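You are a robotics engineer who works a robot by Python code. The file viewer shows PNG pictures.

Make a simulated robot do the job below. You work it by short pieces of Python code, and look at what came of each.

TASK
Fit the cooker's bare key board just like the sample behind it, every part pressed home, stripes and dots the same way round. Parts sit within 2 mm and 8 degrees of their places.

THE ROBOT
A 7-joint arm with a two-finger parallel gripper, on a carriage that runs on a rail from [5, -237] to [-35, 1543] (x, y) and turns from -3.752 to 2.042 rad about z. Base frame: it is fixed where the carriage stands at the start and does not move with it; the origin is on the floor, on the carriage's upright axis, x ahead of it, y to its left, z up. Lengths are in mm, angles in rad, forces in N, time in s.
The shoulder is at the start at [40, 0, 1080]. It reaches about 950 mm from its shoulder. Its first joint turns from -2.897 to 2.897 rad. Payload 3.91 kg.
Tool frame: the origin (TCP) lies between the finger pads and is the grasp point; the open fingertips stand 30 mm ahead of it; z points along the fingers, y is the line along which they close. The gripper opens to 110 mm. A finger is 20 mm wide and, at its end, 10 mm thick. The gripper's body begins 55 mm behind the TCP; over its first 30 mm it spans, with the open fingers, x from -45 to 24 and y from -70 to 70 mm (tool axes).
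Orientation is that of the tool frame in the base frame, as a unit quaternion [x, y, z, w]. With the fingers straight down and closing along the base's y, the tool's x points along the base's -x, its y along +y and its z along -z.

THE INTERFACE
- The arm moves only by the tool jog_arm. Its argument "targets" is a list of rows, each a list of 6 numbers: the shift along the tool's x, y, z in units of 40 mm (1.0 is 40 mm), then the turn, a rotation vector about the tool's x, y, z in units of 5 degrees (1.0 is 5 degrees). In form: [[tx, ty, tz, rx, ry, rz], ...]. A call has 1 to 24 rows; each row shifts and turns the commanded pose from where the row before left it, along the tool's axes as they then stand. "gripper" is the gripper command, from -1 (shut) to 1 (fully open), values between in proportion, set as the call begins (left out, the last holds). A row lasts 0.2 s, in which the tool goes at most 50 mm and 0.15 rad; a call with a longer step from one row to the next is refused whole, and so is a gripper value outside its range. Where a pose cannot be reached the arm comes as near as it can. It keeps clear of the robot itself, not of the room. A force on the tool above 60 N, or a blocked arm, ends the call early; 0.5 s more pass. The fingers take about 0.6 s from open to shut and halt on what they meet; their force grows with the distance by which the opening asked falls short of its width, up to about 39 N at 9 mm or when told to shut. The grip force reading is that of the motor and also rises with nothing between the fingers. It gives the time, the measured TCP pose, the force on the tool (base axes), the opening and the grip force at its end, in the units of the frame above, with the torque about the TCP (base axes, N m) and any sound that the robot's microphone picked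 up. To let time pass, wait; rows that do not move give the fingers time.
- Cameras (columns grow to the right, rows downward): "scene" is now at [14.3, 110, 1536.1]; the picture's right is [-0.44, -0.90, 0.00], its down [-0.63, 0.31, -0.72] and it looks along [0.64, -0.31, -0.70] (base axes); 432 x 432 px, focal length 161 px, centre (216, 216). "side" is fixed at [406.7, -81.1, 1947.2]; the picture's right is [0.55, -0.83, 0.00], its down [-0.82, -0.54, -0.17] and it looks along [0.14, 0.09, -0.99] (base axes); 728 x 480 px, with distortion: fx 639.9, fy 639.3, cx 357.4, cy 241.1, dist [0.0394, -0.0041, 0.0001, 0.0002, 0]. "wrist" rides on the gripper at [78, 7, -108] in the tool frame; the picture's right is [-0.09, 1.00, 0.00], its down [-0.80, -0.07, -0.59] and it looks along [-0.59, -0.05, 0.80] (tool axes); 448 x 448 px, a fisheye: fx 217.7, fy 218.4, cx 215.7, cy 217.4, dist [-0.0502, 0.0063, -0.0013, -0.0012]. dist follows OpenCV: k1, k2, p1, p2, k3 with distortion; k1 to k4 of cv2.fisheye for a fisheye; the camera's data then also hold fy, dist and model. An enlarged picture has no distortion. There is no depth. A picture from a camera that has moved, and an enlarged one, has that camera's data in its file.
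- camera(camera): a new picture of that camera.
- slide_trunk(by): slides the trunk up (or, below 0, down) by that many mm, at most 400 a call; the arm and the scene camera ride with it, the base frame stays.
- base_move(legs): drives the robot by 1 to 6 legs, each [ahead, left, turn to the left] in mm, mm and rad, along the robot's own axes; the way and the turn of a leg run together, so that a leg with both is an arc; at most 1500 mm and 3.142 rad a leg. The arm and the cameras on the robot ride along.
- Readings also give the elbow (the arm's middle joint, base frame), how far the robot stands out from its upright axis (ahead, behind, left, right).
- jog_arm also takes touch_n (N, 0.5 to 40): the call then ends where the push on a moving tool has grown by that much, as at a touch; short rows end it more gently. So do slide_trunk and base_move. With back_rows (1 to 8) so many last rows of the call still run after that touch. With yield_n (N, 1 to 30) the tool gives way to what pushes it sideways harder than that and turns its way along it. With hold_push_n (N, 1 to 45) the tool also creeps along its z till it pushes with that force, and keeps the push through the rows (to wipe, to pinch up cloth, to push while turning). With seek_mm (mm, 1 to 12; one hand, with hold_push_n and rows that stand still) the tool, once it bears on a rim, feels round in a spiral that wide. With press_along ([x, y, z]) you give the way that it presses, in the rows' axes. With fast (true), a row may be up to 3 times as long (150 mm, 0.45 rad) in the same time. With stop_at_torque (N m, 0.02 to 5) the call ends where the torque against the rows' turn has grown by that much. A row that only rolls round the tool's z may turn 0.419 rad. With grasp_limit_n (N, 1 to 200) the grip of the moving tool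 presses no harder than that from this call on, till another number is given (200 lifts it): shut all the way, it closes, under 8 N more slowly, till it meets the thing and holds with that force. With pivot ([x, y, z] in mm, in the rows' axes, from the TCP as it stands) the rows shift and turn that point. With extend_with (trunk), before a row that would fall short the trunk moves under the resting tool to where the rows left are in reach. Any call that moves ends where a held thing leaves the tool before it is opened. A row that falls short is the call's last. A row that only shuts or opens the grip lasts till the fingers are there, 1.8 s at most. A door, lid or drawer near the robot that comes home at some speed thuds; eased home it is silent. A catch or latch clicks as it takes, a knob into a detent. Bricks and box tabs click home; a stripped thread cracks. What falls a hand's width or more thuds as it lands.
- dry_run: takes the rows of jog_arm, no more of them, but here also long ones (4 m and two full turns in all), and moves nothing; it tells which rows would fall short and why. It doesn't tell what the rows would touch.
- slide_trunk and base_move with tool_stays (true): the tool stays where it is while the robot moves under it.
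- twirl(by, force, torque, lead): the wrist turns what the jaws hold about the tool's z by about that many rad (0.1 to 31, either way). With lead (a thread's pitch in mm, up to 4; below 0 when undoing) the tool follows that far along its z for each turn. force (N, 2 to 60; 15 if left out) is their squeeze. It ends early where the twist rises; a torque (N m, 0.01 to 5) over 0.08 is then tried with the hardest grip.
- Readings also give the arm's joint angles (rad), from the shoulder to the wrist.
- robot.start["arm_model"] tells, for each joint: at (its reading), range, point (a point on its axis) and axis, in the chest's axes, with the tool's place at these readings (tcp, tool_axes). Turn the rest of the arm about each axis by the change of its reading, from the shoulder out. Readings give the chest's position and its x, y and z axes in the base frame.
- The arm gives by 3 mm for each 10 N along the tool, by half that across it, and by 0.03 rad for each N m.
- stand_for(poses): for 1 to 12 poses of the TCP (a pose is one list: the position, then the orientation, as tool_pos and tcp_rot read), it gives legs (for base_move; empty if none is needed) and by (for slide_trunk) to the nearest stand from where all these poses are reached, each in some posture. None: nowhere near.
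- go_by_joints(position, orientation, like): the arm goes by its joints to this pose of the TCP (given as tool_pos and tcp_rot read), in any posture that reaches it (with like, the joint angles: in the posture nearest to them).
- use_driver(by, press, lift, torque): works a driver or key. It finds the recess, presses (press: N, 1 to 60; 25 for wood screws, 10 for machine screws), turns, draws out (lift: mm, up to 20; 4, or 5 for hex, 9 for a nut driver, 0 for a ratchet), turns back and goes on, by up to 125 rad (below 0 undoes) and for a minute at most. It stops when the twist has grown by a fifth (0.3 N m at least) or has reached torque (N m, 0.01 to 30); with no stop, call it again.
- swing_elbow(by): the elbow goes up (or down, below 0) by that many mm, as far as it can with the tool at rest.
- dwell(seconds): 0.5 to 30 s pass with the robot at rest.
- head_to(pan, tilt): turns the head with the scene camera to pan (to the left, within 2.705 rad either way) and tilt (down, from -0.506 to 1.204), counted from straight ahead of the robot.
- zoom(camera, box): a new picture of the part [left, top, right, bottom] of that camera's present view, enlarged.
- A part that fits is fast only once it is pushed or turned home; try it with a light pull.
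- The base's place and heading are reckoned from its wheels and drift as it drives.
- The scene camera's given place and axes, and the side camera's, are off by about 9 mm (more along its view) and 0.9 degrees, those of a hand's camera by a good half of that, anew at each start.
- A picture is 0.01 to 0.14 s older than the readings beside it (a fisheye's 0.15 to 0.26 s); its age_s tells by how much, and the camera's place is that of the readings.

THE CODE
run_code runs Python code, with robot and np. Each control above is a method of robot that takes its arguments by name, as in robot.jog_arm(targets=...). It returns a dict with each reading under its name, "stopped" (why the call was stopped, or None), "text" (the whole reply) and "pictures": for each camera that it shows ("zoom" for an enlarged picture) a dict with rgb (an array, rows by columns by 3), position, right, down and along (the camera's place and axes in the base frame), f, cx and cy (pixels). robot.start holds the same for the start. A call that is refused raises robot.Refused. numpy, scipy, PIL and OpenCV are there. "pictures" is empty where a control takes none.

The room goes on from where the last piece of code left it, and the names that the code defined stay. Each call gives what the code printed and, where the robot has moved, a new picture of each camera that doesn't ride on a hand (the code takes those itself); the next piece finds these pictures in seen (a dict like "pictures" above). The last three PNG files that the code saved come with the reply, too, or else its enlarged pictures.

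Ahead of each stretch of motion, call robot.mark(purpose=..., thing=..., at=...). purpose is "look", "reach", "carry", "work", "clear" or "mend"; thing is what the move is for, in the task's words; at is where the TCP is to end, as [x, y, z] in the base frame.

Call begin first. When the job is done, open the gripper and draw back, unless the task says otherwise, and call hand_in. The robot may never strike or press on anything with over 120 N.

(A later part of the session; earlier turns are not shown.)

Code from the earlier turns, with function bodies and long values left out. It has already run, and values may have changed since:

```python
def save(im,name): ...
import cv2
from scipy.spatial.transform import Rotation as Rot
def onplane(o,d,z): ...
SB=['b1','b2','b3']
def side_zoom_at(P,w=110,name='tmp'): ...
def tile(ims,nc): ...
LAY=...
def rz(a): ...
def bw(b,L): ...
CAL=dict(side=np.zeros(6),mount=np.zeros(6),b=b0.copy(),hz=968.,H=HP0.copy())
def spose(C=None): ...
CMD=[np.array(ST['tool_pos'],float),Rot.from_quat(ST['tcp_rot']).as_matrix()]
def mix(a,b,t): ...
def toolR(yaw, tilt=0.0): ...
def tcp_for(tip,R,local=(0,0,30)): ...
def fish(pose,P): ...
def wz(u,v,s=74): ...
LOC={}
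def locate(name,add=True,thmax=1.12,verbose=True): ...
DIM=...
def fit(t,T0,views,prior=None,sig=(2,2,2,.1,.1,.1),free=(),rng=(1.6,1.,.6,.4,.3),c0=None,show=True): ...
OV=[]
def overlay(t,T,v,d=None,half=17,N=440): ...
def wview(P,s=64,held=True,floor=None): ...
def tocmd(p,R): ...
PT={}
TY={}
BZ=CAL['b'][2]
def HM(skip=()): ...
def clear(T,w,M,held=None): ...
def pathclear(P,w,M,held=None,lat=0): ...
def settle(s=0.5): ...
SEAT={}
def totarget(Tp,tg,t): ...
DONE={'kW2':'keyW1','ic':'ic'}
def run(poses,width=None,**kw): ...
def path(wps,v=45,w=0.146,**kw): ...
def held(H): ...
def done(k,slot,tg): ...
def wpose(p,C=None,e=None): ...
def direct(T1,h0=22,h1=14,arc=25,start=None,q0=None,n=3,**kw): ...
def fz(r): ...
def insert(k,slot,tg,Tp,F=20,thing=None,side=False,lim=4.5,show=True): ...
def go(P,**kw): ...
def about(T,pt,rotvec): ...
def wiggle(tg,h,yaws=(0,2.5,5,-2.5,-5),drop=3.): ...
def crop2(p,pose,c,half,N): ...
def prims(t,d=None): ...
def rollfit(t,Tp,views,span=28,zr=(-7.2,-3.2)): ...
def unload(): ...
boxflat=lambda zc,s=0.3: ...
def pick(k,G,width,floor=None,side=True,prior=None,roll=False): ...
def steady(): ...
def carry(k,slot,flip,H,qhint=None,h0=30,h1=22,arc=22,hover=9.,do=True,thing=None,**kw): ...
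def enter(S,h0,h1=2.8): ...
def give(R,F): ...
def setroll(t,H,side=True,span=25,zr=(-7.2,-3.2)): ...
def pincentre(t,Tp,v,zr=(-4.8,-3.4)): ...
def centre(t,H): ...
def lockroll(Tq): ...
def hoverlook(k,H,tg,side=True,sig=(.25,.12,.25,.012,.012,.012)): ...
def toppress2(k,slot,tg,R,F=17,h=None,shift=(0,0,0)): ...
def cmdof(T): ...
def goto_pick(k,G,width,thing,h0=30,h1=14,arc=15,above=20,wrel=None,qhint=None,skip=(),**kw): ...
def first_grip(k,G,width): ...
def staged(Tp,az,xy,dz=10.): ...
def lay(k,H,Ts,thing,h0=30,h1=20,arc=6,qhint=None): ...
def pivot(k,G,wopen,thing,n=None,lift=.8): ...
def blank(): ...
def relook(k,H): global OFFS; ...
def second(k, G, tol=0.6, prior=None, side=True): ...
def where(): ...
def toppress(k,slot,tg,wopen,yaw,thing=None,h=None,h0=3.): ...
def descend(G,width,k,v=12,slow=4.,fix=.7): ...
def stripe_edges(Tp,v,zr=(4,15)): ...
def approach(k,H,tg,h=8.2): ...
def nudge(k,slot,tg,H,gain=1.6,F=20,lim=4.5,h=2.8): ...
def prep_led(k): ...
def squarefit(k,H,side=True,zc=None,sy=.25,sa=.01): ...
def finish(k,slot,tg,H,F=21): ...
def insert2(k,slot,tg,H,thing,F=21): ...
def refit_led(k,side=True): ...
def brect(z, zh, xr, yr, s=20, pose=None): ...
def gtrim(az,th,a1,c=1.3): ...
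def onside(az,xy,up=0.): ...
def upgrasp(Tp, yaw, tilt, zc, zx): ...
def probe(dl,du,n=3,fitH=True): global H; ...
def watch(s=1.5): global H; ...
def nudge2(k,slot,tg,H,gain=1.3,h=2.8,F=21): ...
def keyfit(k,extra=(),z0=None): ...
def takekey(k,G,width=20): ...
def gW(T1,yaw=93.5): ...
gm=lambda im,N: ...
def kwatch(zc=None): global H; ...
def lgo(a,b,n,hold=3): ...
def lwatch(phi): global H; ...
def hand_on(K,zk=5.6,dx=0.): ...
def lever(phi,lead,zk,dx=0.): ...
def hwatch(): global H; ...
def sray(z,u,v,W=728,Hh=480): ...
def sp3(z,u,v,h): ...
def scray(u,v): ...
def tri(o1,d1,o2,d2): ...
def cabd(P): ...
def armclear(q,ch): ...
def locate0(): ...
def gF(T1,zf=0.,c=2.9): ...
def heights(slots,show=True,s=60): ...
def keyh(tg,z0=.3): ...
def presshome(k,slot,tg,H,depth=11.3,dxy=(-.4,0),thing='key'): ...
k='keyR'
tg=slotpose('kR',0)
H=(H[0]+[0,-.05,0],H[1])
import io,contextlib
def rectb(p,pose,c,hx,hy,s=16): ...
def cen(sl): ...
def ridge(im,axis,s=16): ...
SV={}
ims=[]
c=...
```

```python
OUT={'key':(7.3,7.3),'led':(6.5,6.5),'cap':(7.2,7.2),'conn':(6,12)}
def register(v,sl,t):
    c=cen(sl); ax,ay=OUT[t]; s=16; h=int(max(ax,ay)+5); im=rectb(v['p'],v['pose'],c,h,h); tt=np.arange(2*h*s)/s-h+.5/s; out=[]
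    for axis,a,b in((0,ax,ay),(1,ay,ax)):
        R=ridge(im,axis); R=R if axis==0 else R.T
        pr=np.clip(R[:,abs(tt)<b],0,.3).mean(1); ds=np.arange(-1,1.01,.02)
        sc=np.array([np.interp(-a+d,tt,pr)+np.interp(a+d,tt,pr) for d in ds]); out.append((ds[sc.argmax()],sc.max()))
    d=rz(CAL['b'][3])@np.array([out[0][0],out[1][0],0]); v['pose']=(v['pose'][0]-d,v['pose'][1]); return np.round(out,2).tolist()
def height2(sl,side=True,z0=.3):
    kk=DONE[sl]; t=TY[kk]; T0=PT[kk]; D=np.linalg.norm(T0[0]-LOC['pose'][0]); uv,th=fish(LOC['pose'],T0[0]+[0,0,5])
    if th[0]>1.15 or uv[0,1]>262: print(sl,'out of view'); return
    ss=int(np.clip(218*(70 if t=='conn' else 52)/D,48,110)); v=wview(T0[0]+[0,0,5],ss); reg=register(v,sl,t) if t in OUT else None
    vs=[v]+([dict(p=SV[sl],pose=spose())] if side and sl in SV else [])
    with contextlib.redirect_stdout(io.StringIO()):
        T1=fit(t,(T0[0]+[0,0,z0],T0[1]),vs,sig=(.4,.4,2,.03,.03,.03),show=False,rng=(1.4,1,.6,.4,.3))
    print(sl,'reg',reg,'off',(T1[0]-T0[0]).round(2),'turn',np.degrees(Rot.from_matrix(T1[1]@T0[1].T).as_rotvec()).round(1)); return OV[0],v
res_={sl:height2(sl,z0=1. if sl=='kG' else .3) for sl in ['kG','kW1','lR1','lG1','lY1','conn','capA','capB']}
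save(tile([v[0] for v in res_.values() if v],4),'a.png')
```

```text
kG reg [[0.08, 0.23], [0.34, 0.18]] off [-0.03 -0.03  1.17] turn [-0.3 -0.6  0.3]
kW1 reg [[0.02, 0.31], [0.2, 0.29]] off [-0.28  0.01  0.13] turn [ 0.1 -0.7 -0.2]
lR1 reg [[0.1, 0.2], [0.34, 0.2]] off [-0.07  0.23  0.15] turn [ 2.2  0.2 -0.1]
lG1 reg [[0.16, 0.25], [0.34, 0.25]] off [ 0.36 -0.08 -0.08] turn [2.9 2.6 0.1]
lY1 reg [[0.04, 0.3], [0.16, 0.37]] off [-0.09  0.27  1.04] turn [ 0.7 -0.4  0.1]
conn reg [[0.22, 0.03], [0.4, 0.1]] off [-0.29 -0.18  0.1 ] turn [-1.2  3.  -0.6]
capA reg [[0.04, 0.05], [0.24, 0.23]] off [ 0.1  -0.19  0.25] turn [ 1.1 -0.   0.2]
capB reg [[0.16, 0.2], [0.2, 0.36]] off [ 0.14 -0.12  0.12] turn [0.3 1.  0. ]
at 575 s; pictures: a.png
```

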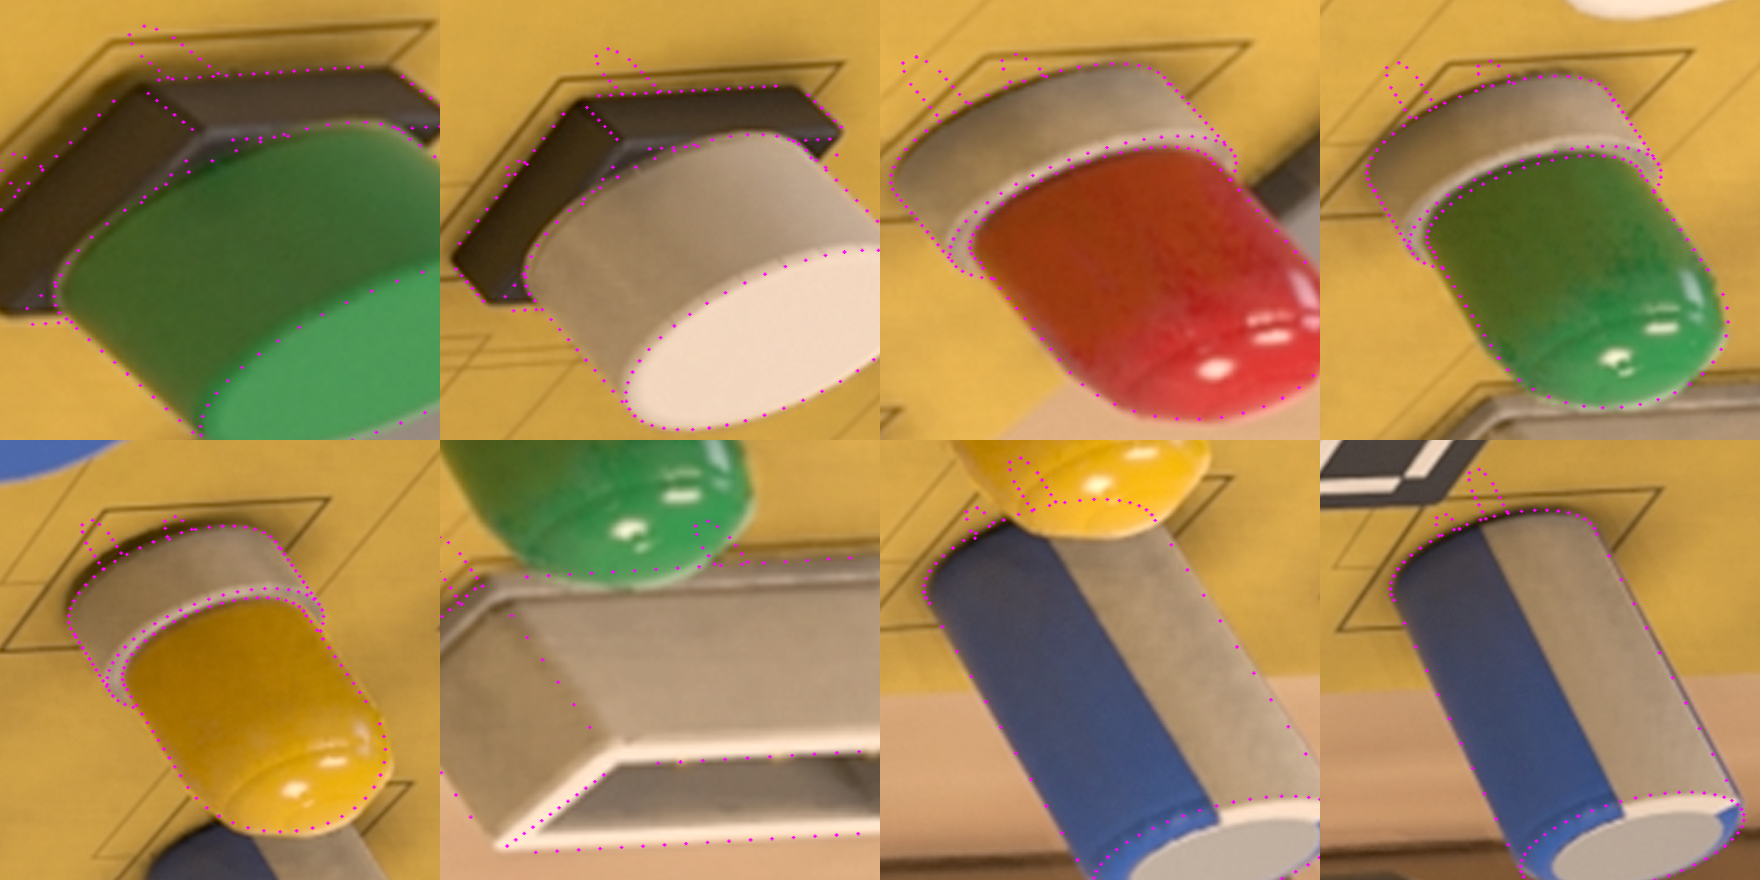

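```python
unload()
R0=toolR(1.2); tgG=PT['keyG']; top=tgG[0]+[0,0,DIM['key']['h']]
B=(tcp_for(top+[2.8,.2,9.],R0),R0)
P=direct(B,h0=28,h1=10,arc=6,v1=2,acc=9,v=40)
print(pathclear(P,17,HM(['keyR'])))
n=next(i for i,T in enumerate(P) if T[0][2]>CMD[0][2]+20)+1
robot.mark(purpose='clear',thing='red key',at=list(map(float,P[n-1][0])))
run([tuple(CMD)]+P[:n],width=17)
robot.mark(purpose='reach',thing='green key, to press it fully home',at=list(map(float,tcp_for(top,R0))))
go(P[n:],width=1.5); settle()
T=locate('x',add=False); print('tip over seated top',T[0]+T[1]@[0,0,30]-top)
v=wview(top,110); save(v['p']['rgb'],'a.png')
```

```text
direct 10 err 0.0 max step [0.03 0.07 0.02 0.12 0.03 0.09 0.03] end [-0.72  0.68  0.02  1.33 -0.02  1.12  0.72]
{'fing': (7.2, 0.0), 'body': (82.1, 0.0), 'motor': (91.3, 0.0), 'cam': (174.3, 9.7), 'wrist': (129.6, 0.0)}
t 576.2 d_cmd [-2.6 -2.6 -1.3] F [1.1, 0.3, 0.8] w 17.3 q [-0.58  0.32 -0.08  1.95 -0.15  0.65  0.57]  
rows 11 clear {'fing': (16.6, 6.3), 'body': (91.5, 7.7), 'motor': (93.4, 7.7), 'cam': (174.3, 7.7), 'wrist': (139.4, 7.7)}
t 578.5 d_cmd [-2.9  0.4  0. ] F [-1.1, 0.1, 0.2] w 0.0 q [-0.72  0.68  0.03  1.34 -0.02  1.12  0.73]  mean force: [-0.38, -0.23, -0.52]
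few holes 1
x holes 1 rms 0.00 e [0. 0. 0.] [0. 0. 0.] sd [1. 1. 1.] | true-cmd [-3.07 -1.01  0.54] [-0.16 -0.16  0.26]
tip over seated top [-0.19 -0.89  9.54]
at 579 s; pictures: scene, side, a.png
```

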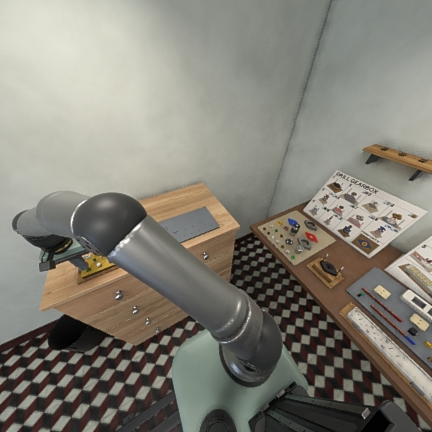

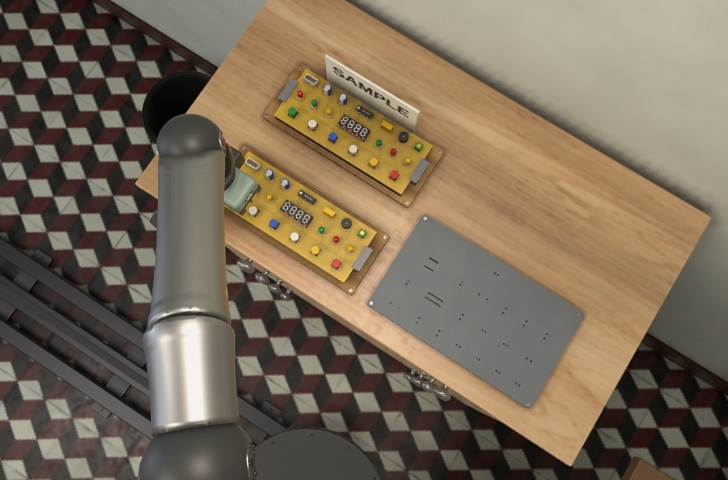

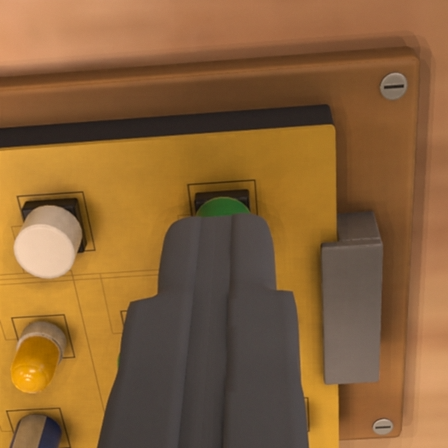

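```python
S=tocmd(tcp_for(top,R0),R0); SEAT['S']=S
robot.mark(purpose='work',thing='press the green key fully home',at=list(map(float,tcp_for(top,R0))))
r=run([(S[0]+[0,0,z],S[1]) for z in(6,3.5,1.5,-.8,-3,-5,-6.5,-6.5,-6.5)])
T=locate('x',add=False); print('tip over seated top',T[0]+T[1]@[0,0,30]-top)
for sl in ['kW2','kB','kY','kR','lG2','lR2','lY2','film','buz','trim','disp','ic']: SV[sl]=side_zoom_at(bw(CAL['b'],cen(sl))[0]+[0,0,4],110)
o=height2('kG',side=False); o2=height2('kW1'); save(tile([o[0],o2[0]],2),'a.png')
```

```text
t 580.9 d_cmd [-2.   0.1  7. ] F [-1.0, -2.0, 13.9] w 0.0 q [-0.72  0.7   0.03  1.35 -0.02  1.1   0.73]  mean force: [-1.03, -1.64, 13.7]
few holes 1
x holes 1 rms 0.00 e [0. 0. 0.] [0. 0. 0.] sd [1. 1. 1.] | true-cmd [-3.18 -0.15  7.65] [ 0.17 -0.11 -0.03]
tip over seated top [-0.14  1.03  0.61]
kG reg [[0.38, 0.3], [-0.18, 0.16]] off [0.01 0.06 0.02] turn [-0.1 -0.3 -0.1]
kW1 reg [[0.42, 0.34], [-0.2, 0.34]] off [-0.26  0.   -0.05] turn [-0.1 -0.7 -0.3]
at 581 s; pictures: scene, side, a.png
```

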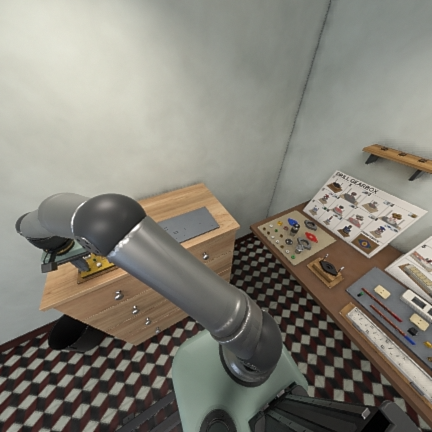

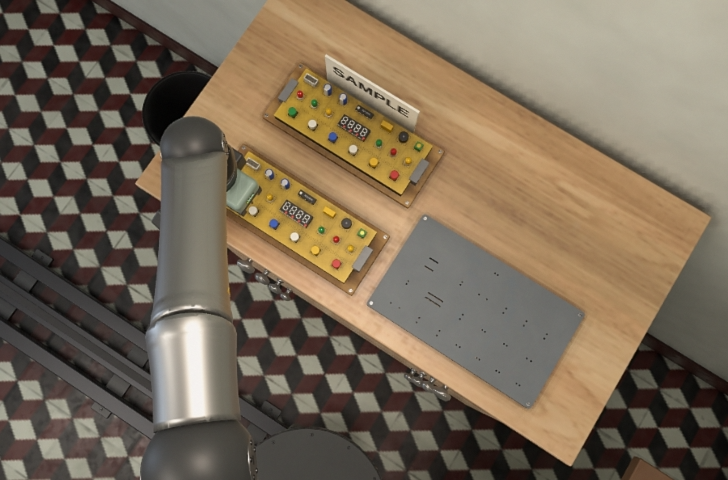

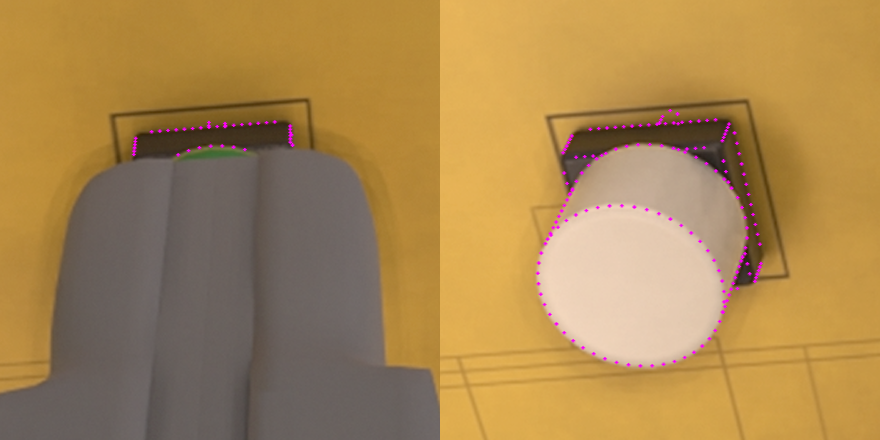

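```python
ims=[]
for sl in ['film','buz','trim','disp','ic']:
    c=cen(sl); hh=30 if sl in('disp','ic') else 15; im=rectb(SV[sl],spose(),c,hh,hh); n=im.shape[0]; t=np.arange(n)/16-hh+1/32; o=[]
    for ax in(0,1):
        R=ridge(im,ax); R=R if ax==0 else R.T
        pr=np.percentile(R[:,abs(t)<4.5],60,axis=1); pk=[i for i in range(8,n-8) if pr[i]>.25 and pr[i]==pr[i-4:i+5].max() and abs(t[i])>4]; o.append([round(float(t[i]),2) for i in pk])
    print(sl,o)
res_={sl:height2(sl) for sl in ['kB','kW2','kY','kR','lY1','lG2','lR2','lY2']}
save(tile([v[0] for v in res_.values() if v],4),'a.png')
```

```text
film [[-5.47], [-10.59]]
buz [[-9.03, 9.03], [-8.97, 8.84]]
trim [[-6.41, 6.84], [-6.53]]
disp [[-10.97, -9.72, -8.47, 11.03, 25.41, 27.97], [-26.03, -23.59, 26.34]]
ic [[-19.97, -5.66, 5.47], [-15.97, -13.16, 16.47]]
kB reg [[0.32, 0.35], [-0.34, 0.31]] off [-0.26 -0.07 -0.09] turn [-0.2  0.3 -0. ]
kW2 reg [[0.38, 0.36], [-0.38, 0.31]] off [-0.03 -0.18  0.03] turn [-0.1  0.   0.1]
kY reg [[0.44, 0.35], [-0.4, 0.28]] off [-0.14 -0.11 -0.2 ] turn [-0.6 -0.2  0.1]
kR reg [[0.4, 0.33], [-0.46, 0.19]] off [-0.36 -0.04  0.17] turn [ 0.2 -0.1  0.5]
lY1 reg [[0.46, 0.36], [-0.28, 0.42]] off [-0.11  0.3   1.01] turn [0.7 0.1 0. ]
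lG2 reg [[0.36, 0.39], [-0.42, 0.35]] off [-0.04 -0.27 -0.08] turn [1.4 0.2 0.1]
lR2 reg [[0.46, 0.37], [-0.42, 0.28]] off [-0.05 -0.56 -0.41] turn [ 0.3 -0.   0.1]
lY2 reg [[0.46, 0.27], [-0.42, 0.21]] off [-0.02  0.17 -0.08] turn [-0.7  0.3 -0. ]
at 581 s; pictures: a.png
```

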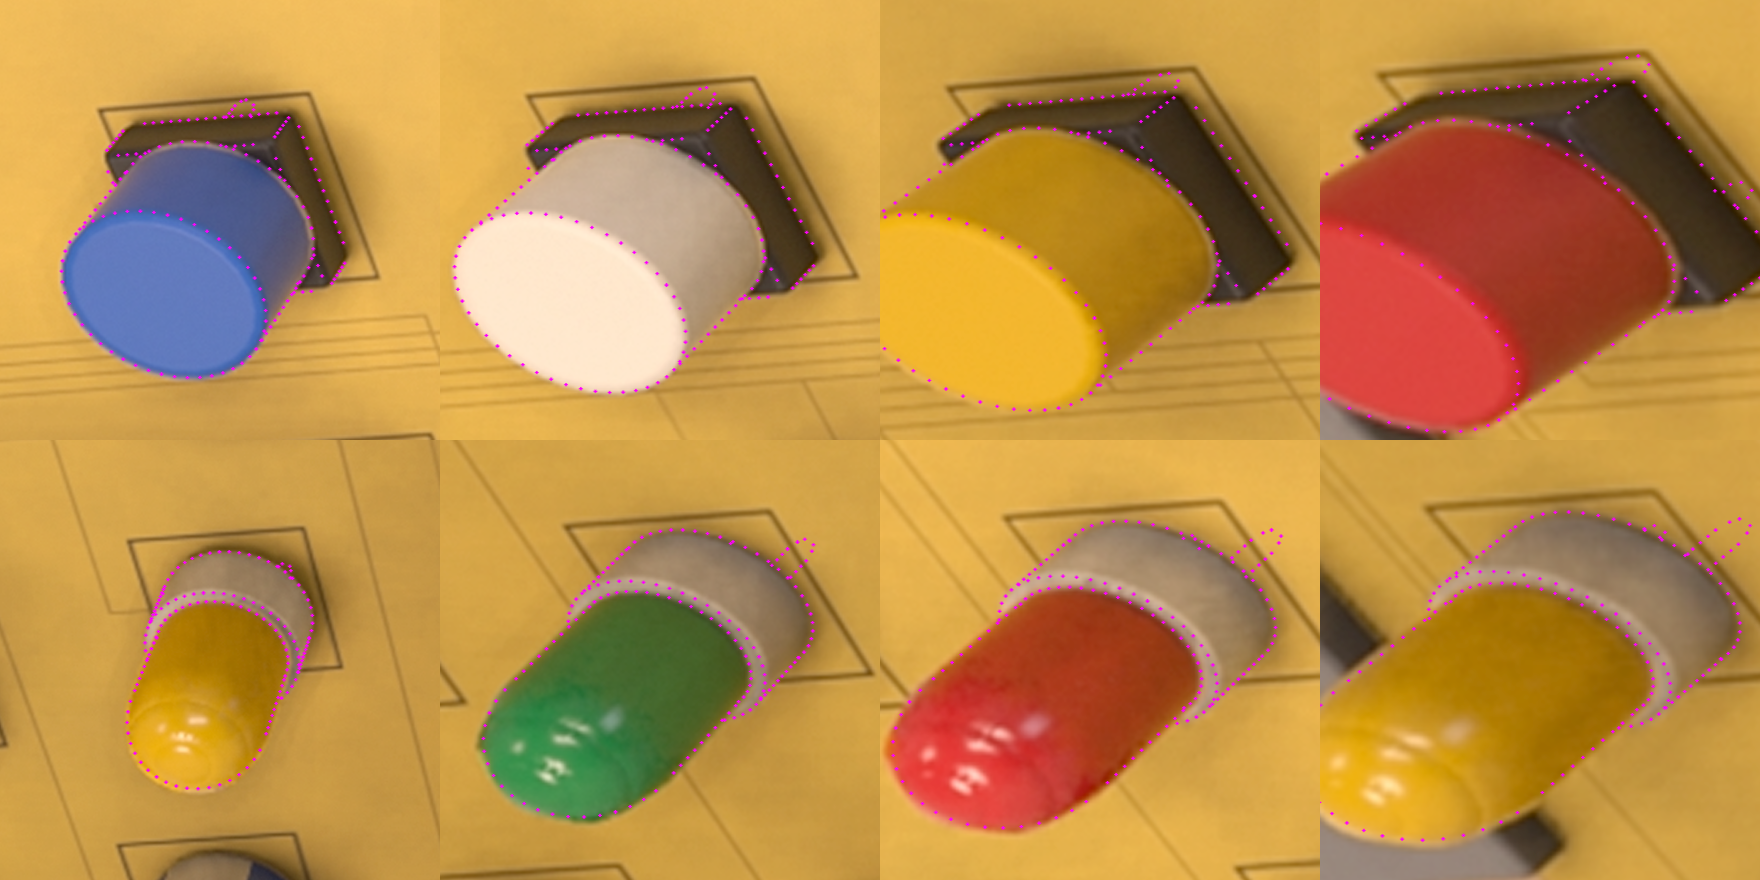

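```python
OUT.update(film=(5.5,10.6),buz=(9,9),trim=(6.5,6.5),disp=(11,26),ic=(5.55,16))
def height3(sl,mm):
    kk=DONE[sl]; t=TY[kk]; T0=PT[kk]; D=np.linalg.norm(T0[0]-LOC['pose'][0])
    ss=int(np.clip(218*mm/D,40,130)); v=wview(T0[0]+[0,0,5],ss); reg=register(v,sl,t)
    with contextlib.redirect_stdout(io.StringIO()):
        T1=fit(t,(T0[0]+[0,0,.3],T0[1]),[v,dict(p=SV[sl],pose=spose())],sig=(.4,.4,2,.03,.03,.03),show=False,rng=(1.4,1,.6,.4,.3))
    print(sl,'reg',reg,'off',(T1[0]-T0[0]).round(2),'turn',np.degrees(Rot.from_matrix(T1[1]@T0[1].T).as_rotvec()).round(1))
    return cv2.resize(overlay(t,T1,v,DIM[t]),(600,600)),cv2.resize(v['p']['rgb'],(600,600),interpolation=cv2.INTER_CUBIC)
o=[height3(sl,mm) for sl,mm in [('film',45),('buz',45),('trim',45),('disp',75),('ic',55),('capB',55)]]
save(np.vstack([np.hstack([x[1] for x in o[:3]]),np.hstack([x[1] for x in o[3:]])]),'a.png')
```

```text
film reg [[0.48, 0.25], [-0.68, 0.13]] off [-0.62  0.5  -0.21] turn [0.2 2.6 0.4]
buz reg [[0.52, 0.31], [-0.52, 0.26]] off [ 0.03  0.24 -0.03] turn [-0.1 -0.1 -0. ]
trim reg [[0.52, 0.21], [-0.6, 0.18]] off [ 0.07 -0.21 -0.37] turn [-1.5  0.5 -0.2]
disp reg [[0.42, 0.22], [-0.58, 0.2]] off [ 0.16 -0.23 -0.01] turn [ 0.5  0.4 -0.7]
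ic reg [[0.38, 0.25], [-0.48, 0.2]] off [ 0.29  0.31 -0.41] turn [ 0.9 -0.1  0. ]
capB reg [[0.48, 0.31], [-0.28, 0.4]] off [ 0.34 -0.11  0.07] turn [0.1 0.5 0.1]
at 581 s; pictures: a.png
```

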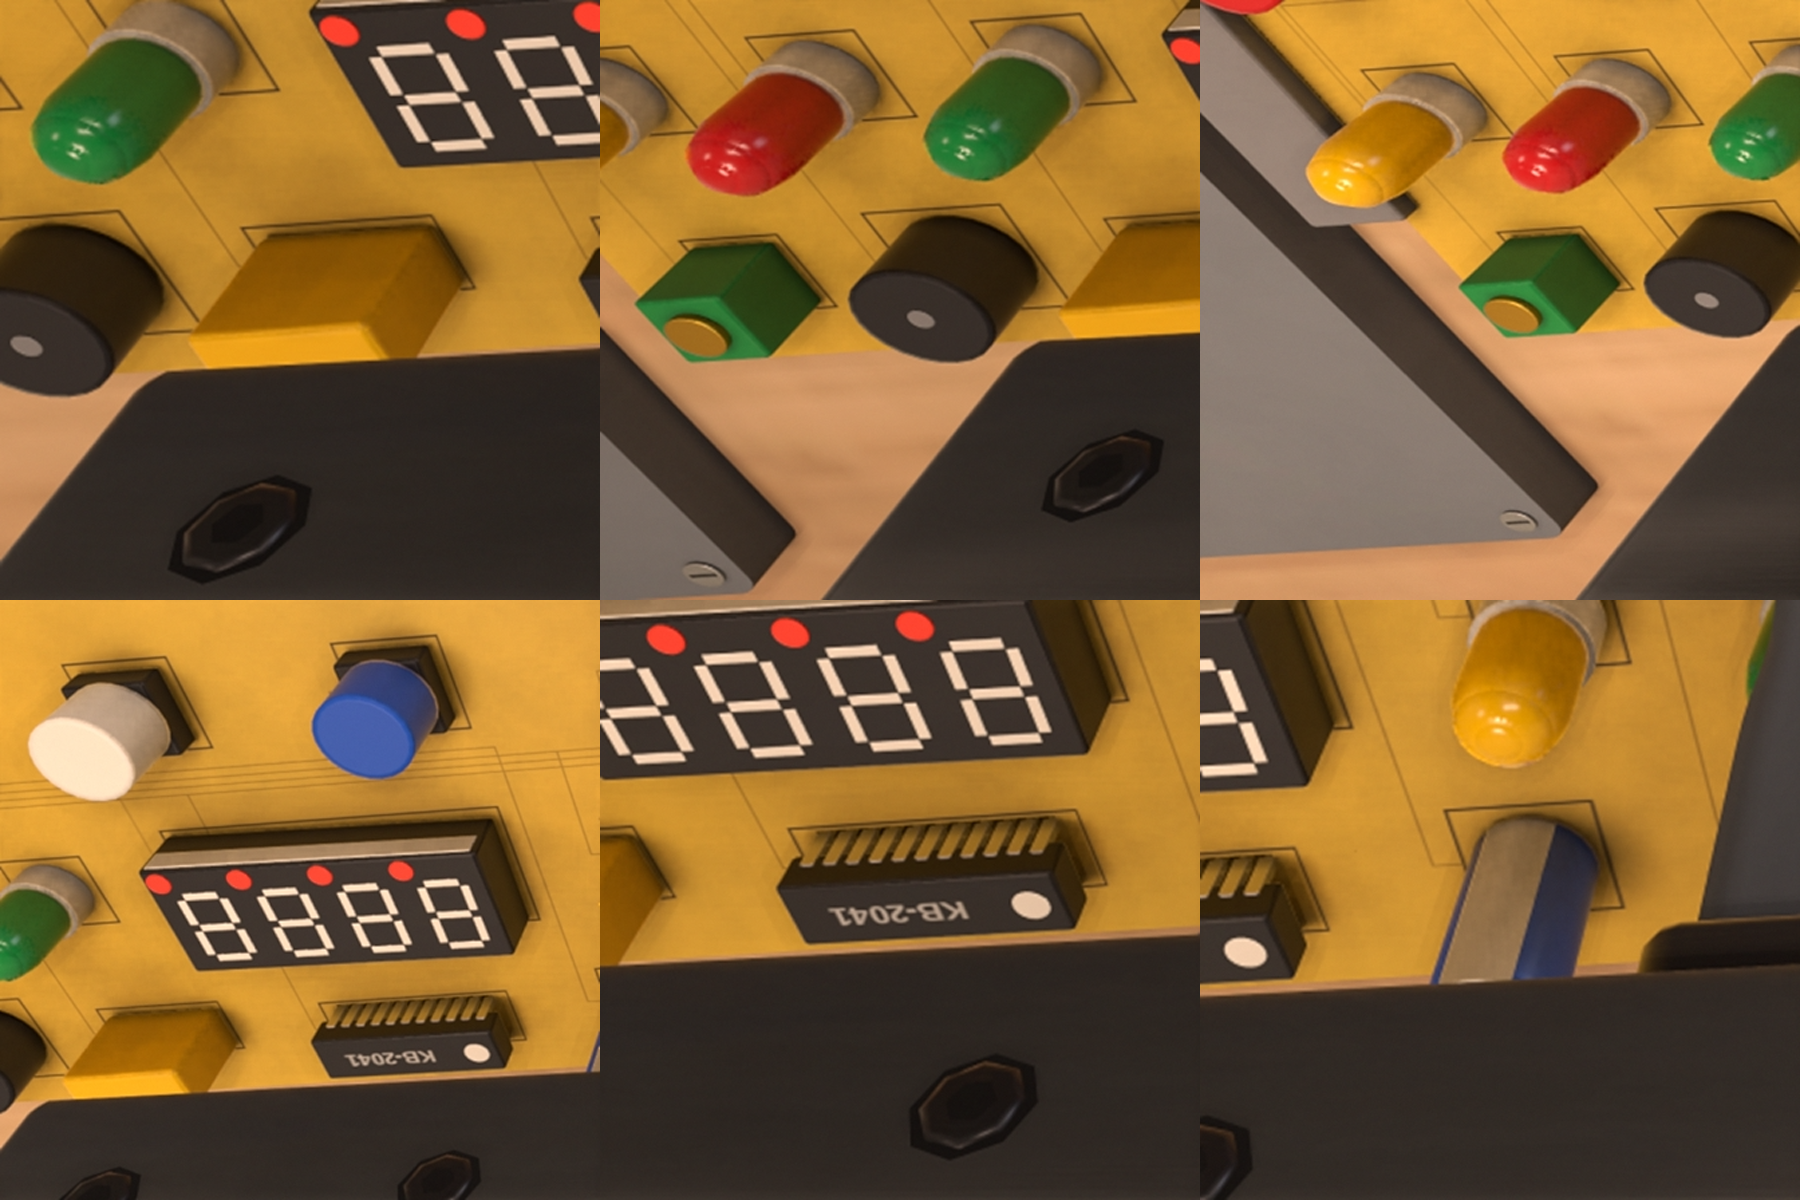

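```python
topG=top.copy(); topL=PT[DONE['lY1']][0]+[0,0,DIM['led']['h']]
off=np.array([3.0,.3,0])
A=(tcp_for(topG+off+[0,0,13],R0),R0); B=(tcp_for(topL+off+[0,0,12],R0),R0); C=(tcp_for(topL+off+[0,0,7],R0),R0)
P=path([A,B,C],v0=5,v=22,v1=3,blend=8)
print([np.round(T[0]+T[1]@[0,0,30]-[0,0,BZ],1).tolist() for T in P])
robot.mark(purpose='reach',thing='left yellow LED, to press it fully home',at=list(map(float,tcp_for(topL,R0))))
print(pathclear(P[2:],1.5,HM()))
assert pathclear(P[2:],1.5,HM())['fing'][0]>2
run(P+[P[-1]]*3)
T=locate('x',add=False); print('tip over seated top',T[0]+T[1]@[0,0,30]-topL)
o=height2('kG',side=False); v=wview(topL,90); save(tile([o[0],cv2.resize(v['p']['rgb'],(440,440))],2),'a.png')
```

```text
[[498.7, 210.1, 16.9], [505.8, 199.3, 27.4], [517.5, 181.9, 28.4], [528.0, 166.5, 29.2], [530.7, 162.4, 24.5]]
{'fing': (0.7, 0.0), 'body': (81.6, 0.0), 'motor': (81.4, 0.0), 'cam': (165.7, 0.0), 'wrist': (127.8, 0.0)}
Traceback (most recent call last):
  File "code276", line 8, in <module>
    assert pathclear(P[2:],1.5,HM())['fing'][0]>2
           ^^^^^^^^^^^^^^^^^^^^^^^^^^^^^^^^^^^^^^
AssertionError
at 581 s; pictures: none, as the robot has not moved
```

```python
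up=[(CMD[0]+[0,0,z],R0) for z in(4,10,16)]
P=up+path([(tcp_for(topG+off+[3,-4,14],R0),R0),B,C],v0=8,v=22,v1=3,blend=8,start=up[-1])
print([np.round(T[0]+T[1]@[0,0,30]-[0,0,BZ],1).tolist() for T in P])
cl=[clear((T[0]-off,T[1]),1.5,HM())['fing'] for T in P]; print(cl)
assert min(cl[2:])>4
run(P+[P[-1]]*3)
T=locate('x',add=False); print('tip over seated top',T[0]+T[1]@[0,0,30]-topL)
o=height2('kG',side=False); v=wview(topL,90); save(tile([o[0],cv2.resize(v['p']['rgb'],(440,440))],2),'a.png')
```

```text
[[498.8, 210.5, 10.7], [498.8, 210.5, 16.7], [498.8, 210.5, 22.7], [505.3, 200.4, 27.9], [517.1, 182.7, 28.7], [527.8, 166.8, 29.3], [530.7, 162.4, 24.5]]
[-2.7, 3.3, 9.3, 14.5, 12.5, 11.9, 7.2]
t 583.0 d_cmd [-2.   2.3  1.6] F [0.4, 0.3, -0.1] w 0.0 q [-0.63  0.67  0.02  1.36 -0.01  1.12  0.63]  mean force: [0.51, -0.31, -0.34]
x holes 6 rms 0.03 e [-0.55  0.04  0.48] [-0.08  0.   -0.02] sd [0.45 0.28 0.48] | true-cmd [-2.39 -0.01  1.24] [ 0.14  0.25 -0.34]
tip over seated top [0.48 0.37 8.24]
kG reg [[0.26, 0.34], [-0.28, 0.38]] off [ 0.09  0.06 -0.48] turn [0.3 0.2 0.8]
at 583 s; pictures: scene, side, a.png
```

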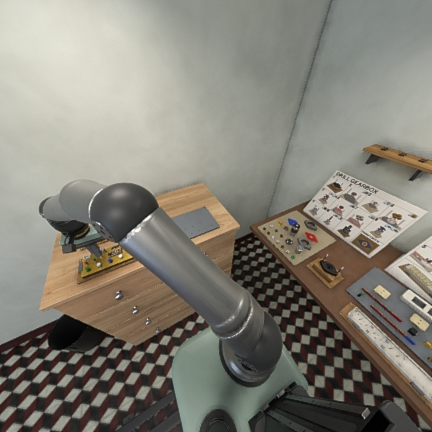

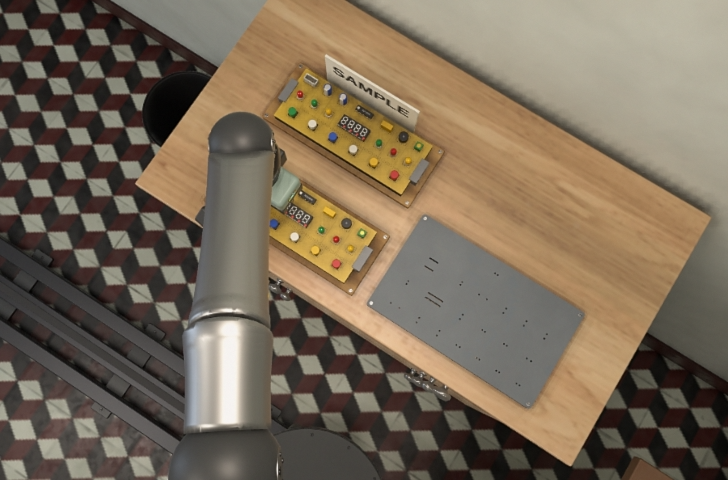

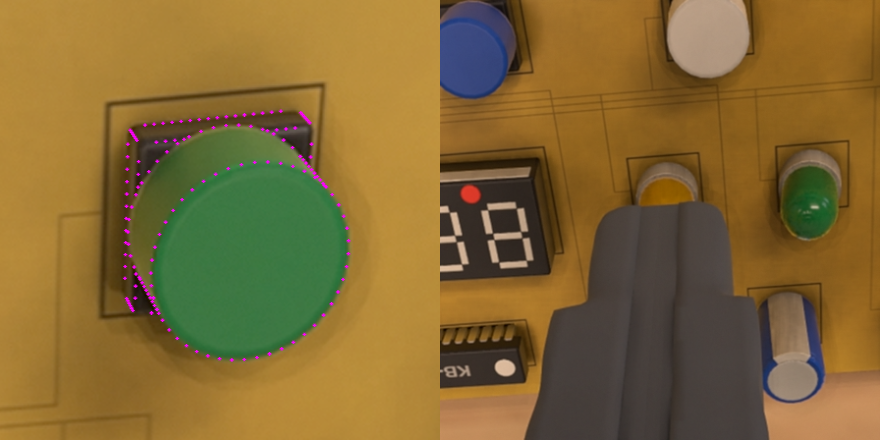

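```python
S=tocmd(tcp_for(topL,R0),R0); S=(S[0]+[0,0,.5],S[1]); SEAT['S']=S
robot.mark(purpose='work',thing='press the left yellow LED fully home',at=list(map(float,tcp_for(topL,R0))))
r=run([(S[0]+[0,0,z],S[1]) for z in(5,3,1.2,-.8,-3,-5,-6.3,-6.3,-6.3)])
T=locate('x',add=False); print('tip over seated top',T[0]+T[1]@[0,0,30]-topL)
o=height2('lY1',side=False); save(o[0],'a.png')
```

```text
t 584.9 d_cmd [-1.3  0.4  5.4] F [-0.6, -1.5, 13.6] w 0.0 q [-0.63  0.67  0.02  1.37 -0.02  1.09  0.63]  mean force: [-0.44, 0.03, 13.72]
x holes 4 rms 0.05 e [-0.17  0.77 -0.56] [-0.02 -0.04 -0.11] sd [0.53 0.62 0.8 ] | true-cmd [-2.01 -0.49  6.56] [ 0.27 -0.32 -0.13]
tip over seated top [ 0.68 -0.41 -0.48]
lY1 reg [[0.02, 0.29], [-0.6, 0.26]] off [-0.02  0.39  0.15] turn [ 0.4  0.3 -0. ]
at 585 s; pictures: scene, side, a.png
```

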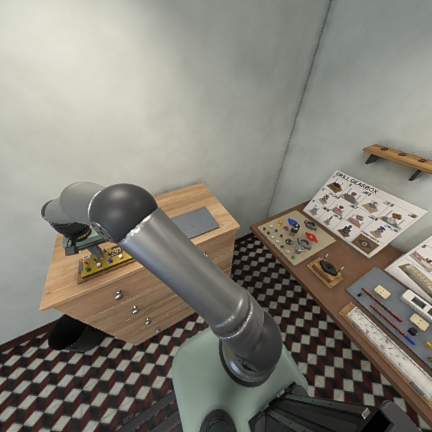

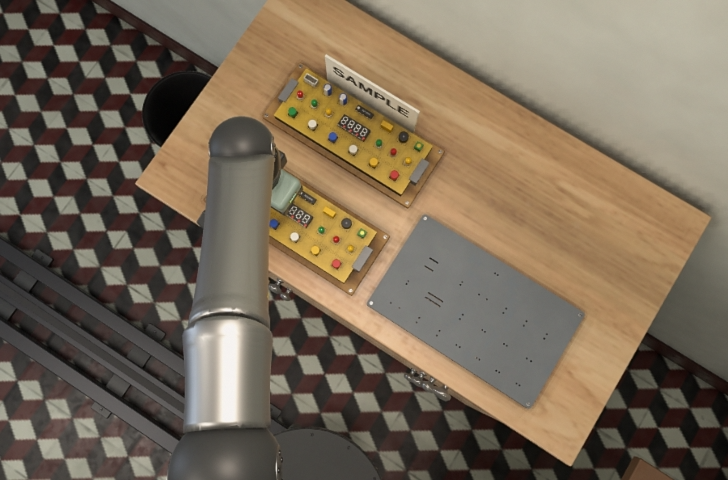

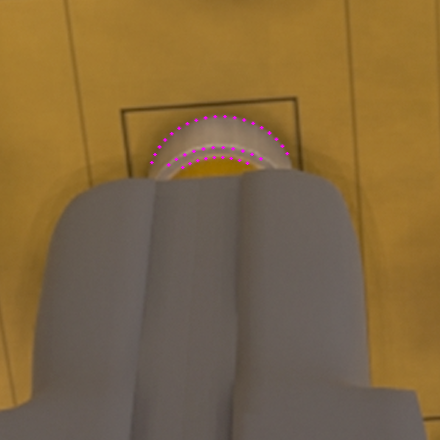

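```python
Tn=LOC['T']; pc=Tn[1].T@(LOC['pose'][0]-Tn[0]); Rc=Tn[1].T@LOC['pose'][1]
for p_,yaw,tilt in [((420,-70,1065),1.2,18),((420,-80,1065),1.2,12),((410,-60,1070),10,18),((430,-100,1060),1.2,15)]:
    R=toolR(yaw,tilt); p_=np.array(p_,float); pose=(p_+R@pc,R@Rc)
    print(p_,yaw,tilt,{sl:np.round(fish(pose,PT[DONE[sl]][0])[0][0]).tolist() for sl in('kG','lY1','conn','capB','kR','trim','lR1')})
    print('   finger',[np.round(fish(pose,p_+R@[x,y,z])[0][0]).tolist() for x,y,z in((10,55,30),(10,66,30),(10,55,-20),(10,72,-20))])
```

```text
[ 420.  -70. 1065.] 1.2 18 {'kG': [393.0, 190.0], 'lY1': [365.0, 203.0], 'conn': [379.0, 213.0], 'capB': [354.0, 215.0], 'kR': [287.0, 192.0], 'trim': [275.0, 221.0], 'lR1': [387.0, 202.0]}
   finger [[282.0, 179.0], [296.0, 178.0], [304.0, 218.0], [330.0, 216.0]]
[ 420.  -80. 1065.] 1.2 12 {'kG': [396.0, 198.0], 'lY1': [370.0, 213.0], 'conn': [384.0, 223.0], 'capB': [360.0, 226.0], 'kR': [295.0, 202.0], 'trim': [282.0, 233.0], 'lR1': [391.0, 211.0]}
   finger [[282.0, 179.0], [296.0, 178.0], [304.0, 218.0], [330.0, 216.0]]
[ 410.  -60. 1070.] 10 18 {'kG': [368.0, 208.0], 'lY1': [340.0, 218.0], 'conn': [353.0, 228.0], 'capB': [328.0, 228.0], 'kR': [265.0, 201.0], 'trim': [250.0, 227.0], 'lR1': [361.0, 219.0]}
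   finger [[282.0, 179.0], [296.0, 178.0], [304.0, 218.0], [330.0, 216.0]]
[ 430. -100. 1060.] 1.2 15 {'kG': [407.0, 192.0], 'lY1': [382.0, 206.0], 'conn': [393.0, 216.0], 'capB': [371.0, 218.0], 'kR': [312.0, 194.0], 'trim': [297.0, 225.0], 'lR1': [401.0, 205.0]}
   finger [[282.0, 179.0], [296.0, 178.0], [304.0, 218.0], [330.0, 216.0]]
at 585 s; pictures: none, as the robot has not moved
```

```python
E=(np.array([420.,-70,1065]),toolR(1.2,16))
robot.mark(purpose='clear',thing='key board, draw back',at=list(map(float,E[0])))
up=[(CMD[0]+[0,0,z],R0) for z in(5,13,25,40)]
P=up+path([(up[-1][0]+[-12,-25,22],mix(up[-1],E,.15)[1]),E],v0=20,v=45,v1=4,acc=10,blend=30,start=up[-1])
print([np.round(T[0]+T[1]@[0,0,30]-[0,0,BZ],0).tolist() for T in P])
cl=[min(clear((T[0]-off,T[1]),110,HM()).values()) for T in P]; print(cl)
assert min(cl[2:])>8
run(P+[P[-1]]*3,width=110)
T=locate('x',add=False)
for sl in DONE: SV[sl]=side_zoom_at(bw(CAL['b'],cen(sl))[0]+[0,0,4],110)
res_={sl:height2(sl) for sl in ['kG','kW1','kB','lY1','lG1','lR1','capA','conn']}
save(tile([cv2.resize(v[1]['p']['rgb'],(440,440)) for v in res_.values() if v],4),'a.png')
```

```text
[[530.0, 162.0, 16.0], [530.0, 162.0, 24.0], [530.0, 162.0, 36.0], [530.0, 162.0, 51.0], [523.0, 146.0, 64.0], [511.0, 118.0, 71.0], [495.0, 82.0, 70.0], [478.0, 44.0, 68.0], [462.0, 7.0, 66.0], [448.0, -24.0, 64.0], [438.0, -47.0, 63.0], [431.0, -63.0, 63.0], [428.0, -70.0, 62.0]]
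[-1.9, 6.1, 18.1, 33.1, 56.3, 57.2, 56.2, 68.1, 87.5, 86.3, 87.8, 134.5, 134.0]
t 588.2 d_cmd [-3.9  0.1 -1.1] F [0.4, 0.4, -1.1] w 109.5 q [-0.48  0.01 -0.1   2.26 -0.16  0.62  0.48]  mean force: [-0.07, -0.18, 0.02]
x holes 19 rms 0.19 e [-0.21  0.64  0.32] [ 0.03  0.08 -0.01] sd [0.14 0.15 0.18] | true-cmd [-3.66 -0.56  0.17] [ 0.05 -0.    0.15]
kG reg [[0.2, 0.05], [0.38, 0.02]] off [ 0.11 -0.01  0.01] turn [ 0.3 -0.4 -0.4]
kW1 reg [[0.14, 0.08], [0.14, 0.12]] off [-0.23  0.06  0.07] turn [ 0.2 -1.1  0. ]
kB reg [[0.04, 0.12], [0.02, 0.18]] off [-0.34 -0.09 -0.05] turn [-0.3  0.6 -0. ]
lY1 reg [[0.04, 0.08], [0.02, 0.16]] off [-0.08  0.33 -0.02] turn [ 1.2  0.1 -0. ]
lG1 reg [[0.08, 0.06], [0.04, 0.11]] off [-0.71  0.08  0.69] turn [0.3 1.4 0.1]
lR1 reg [[0.04, 0.04], [0.02, 0.06]] off [-0.11  0.25  0.15] turn [ 2.2  0.3 -0.1]
capA reg [[0.16, 0.02], [0.16, 0.07]] off [-0.05 -0.11  0.27] turn [ 1.3  0.4 -0.2]
conn reg [[0.16, 0.01], [0.16, 0.03]] off [-0.28 -0.1   0.02] turn [-0.2  3.4  0. ]
at 588 s; pictures: scene, side, a.png
```

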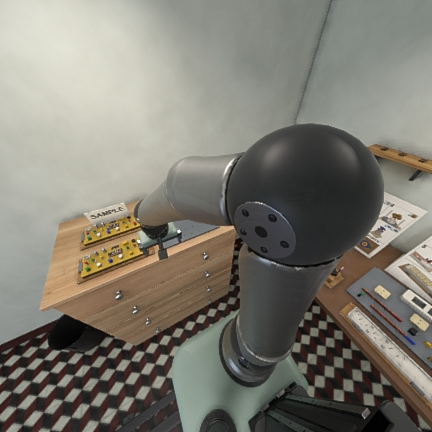

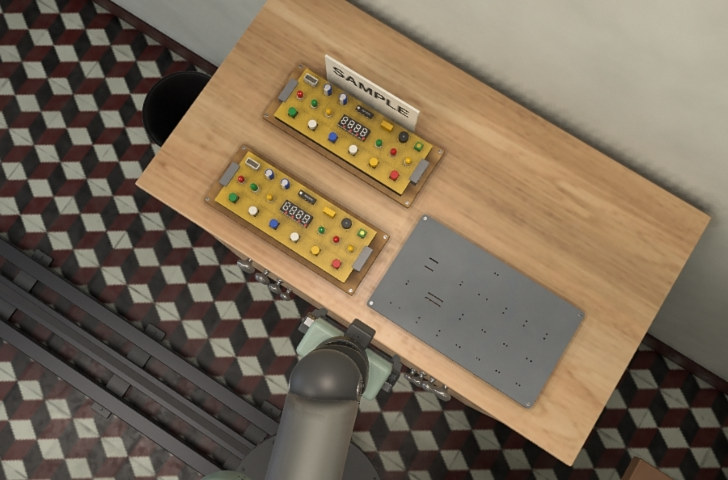

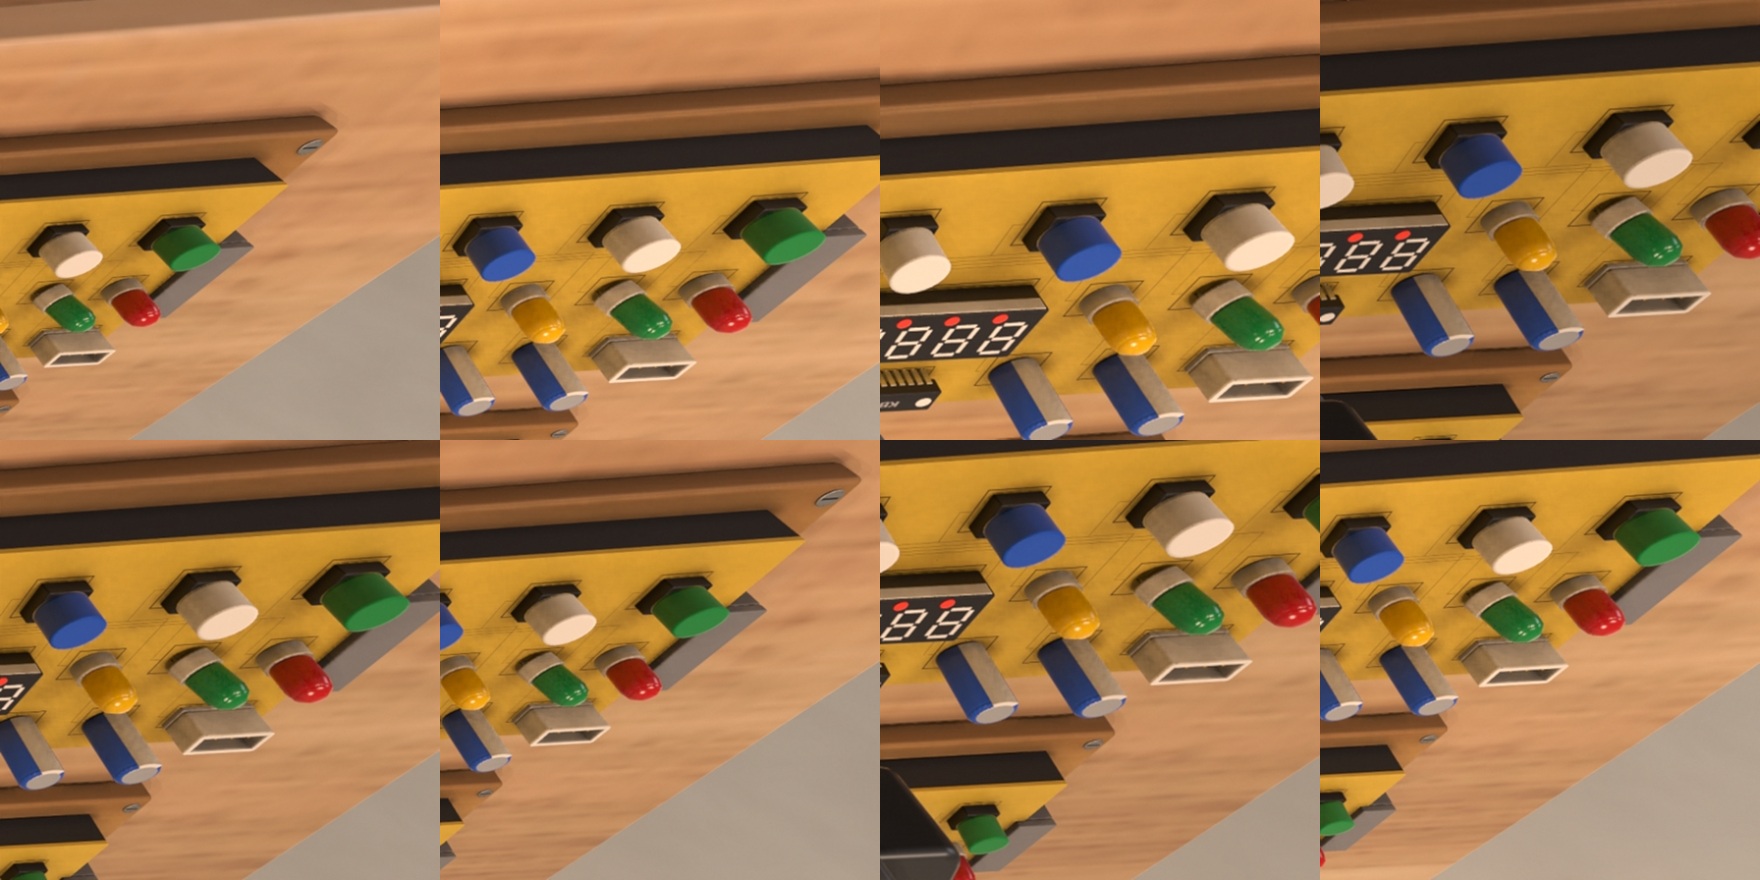

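```python
print(SB if not isinstance(SB,list) else SB[:3])
def strip(center,yaw,name):
    out=[]
    for yc in (84,0,-84):
        c=np.r_[center,BZ]+rz(yaw)@[0,yc,0]; z=side_zoom_at(c+[0,0,6],150); s=7
        X,Y=np.meshgrid(50-np.arange(0,100,1/s),yc+42-np.arange(0,84,1/s),indexing='ij')
        P=np.stack([X,Y,np.zeros_like(X)],-1)@rz(yaw).T+np.r_[center,BZ+5]; pose=spose(); q=(P-pose[0])@pose[1]
        out.append(cv2.remap(z['rgb'],(z['f']*q[...,0]/q[...,2]+z['cx']-.5).astype(np.float32),(z['f']*q[...,1]/q[...,2]+z['cy']-.5).astype(np.float32),cv2.INTER_CUBIC))
    return np.hstack(out)
print([k_ for k_ in CAL])
pose=spose(); 
def side_ray(u,v,z):
    x=cv2.undistortPoints(np.array([[[u,v]]],float),np.array([[639.9,0,357.4],[0,639.3,241.1],[0,0,1]]),np.array([0.0394,-0.0041,0.0001,0.0002,0]))[0,0]
    return onplane(pose[0],pose[1]@np.r_[x,1],z)
a=side_ray(297,212,BZ+8.5); b=side_ray(354,126.5,BZ+8.5); g=side_ray(292,112,BZ+13.75); r_=side_ray(394.5,175,BZ+13.75); print(a,b,g,r_)
yawS=np.arctan2(*(g-r_)[[1,0]])-np.pi/2; cS=(g+r_)[:2]/2+(rz(yawS)@[31,0,0])[:2]; print(np.degrees(yawS),cS)
save(np.vstack([strip(cS,yawS,'s'),strip(CAL['b'][:2],CAL['b'][3],'b')]),'cmp.png')
T0=PT[DONE['lG1']]; uv,_=fish(LOC['pose'],T0[0]+[0,0,8]); z=wz(*uv[0],24)
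save(np.hstack([cv2.resize(z['rgb'],(700,700),interpolation=cv2.INTER_CUBIC),cv2.resize(rectb(SV['lG1'],spose(),cen('lG1'),15,15)[::-1,::-1],(700,700))]),'a.png')
```

```text
['b1', 'b2', 'b3']
['side', 'mount', 'b', 'hz', 'H']
[532.24 115.   982.41] [695.54 119.37 982.41] [659.08 212.28 987.66] [664.03  22.47 987.66]
1.4933859547998278 [692.55 118.18]
at 588 s; pictures: cmp.png, a.png
```

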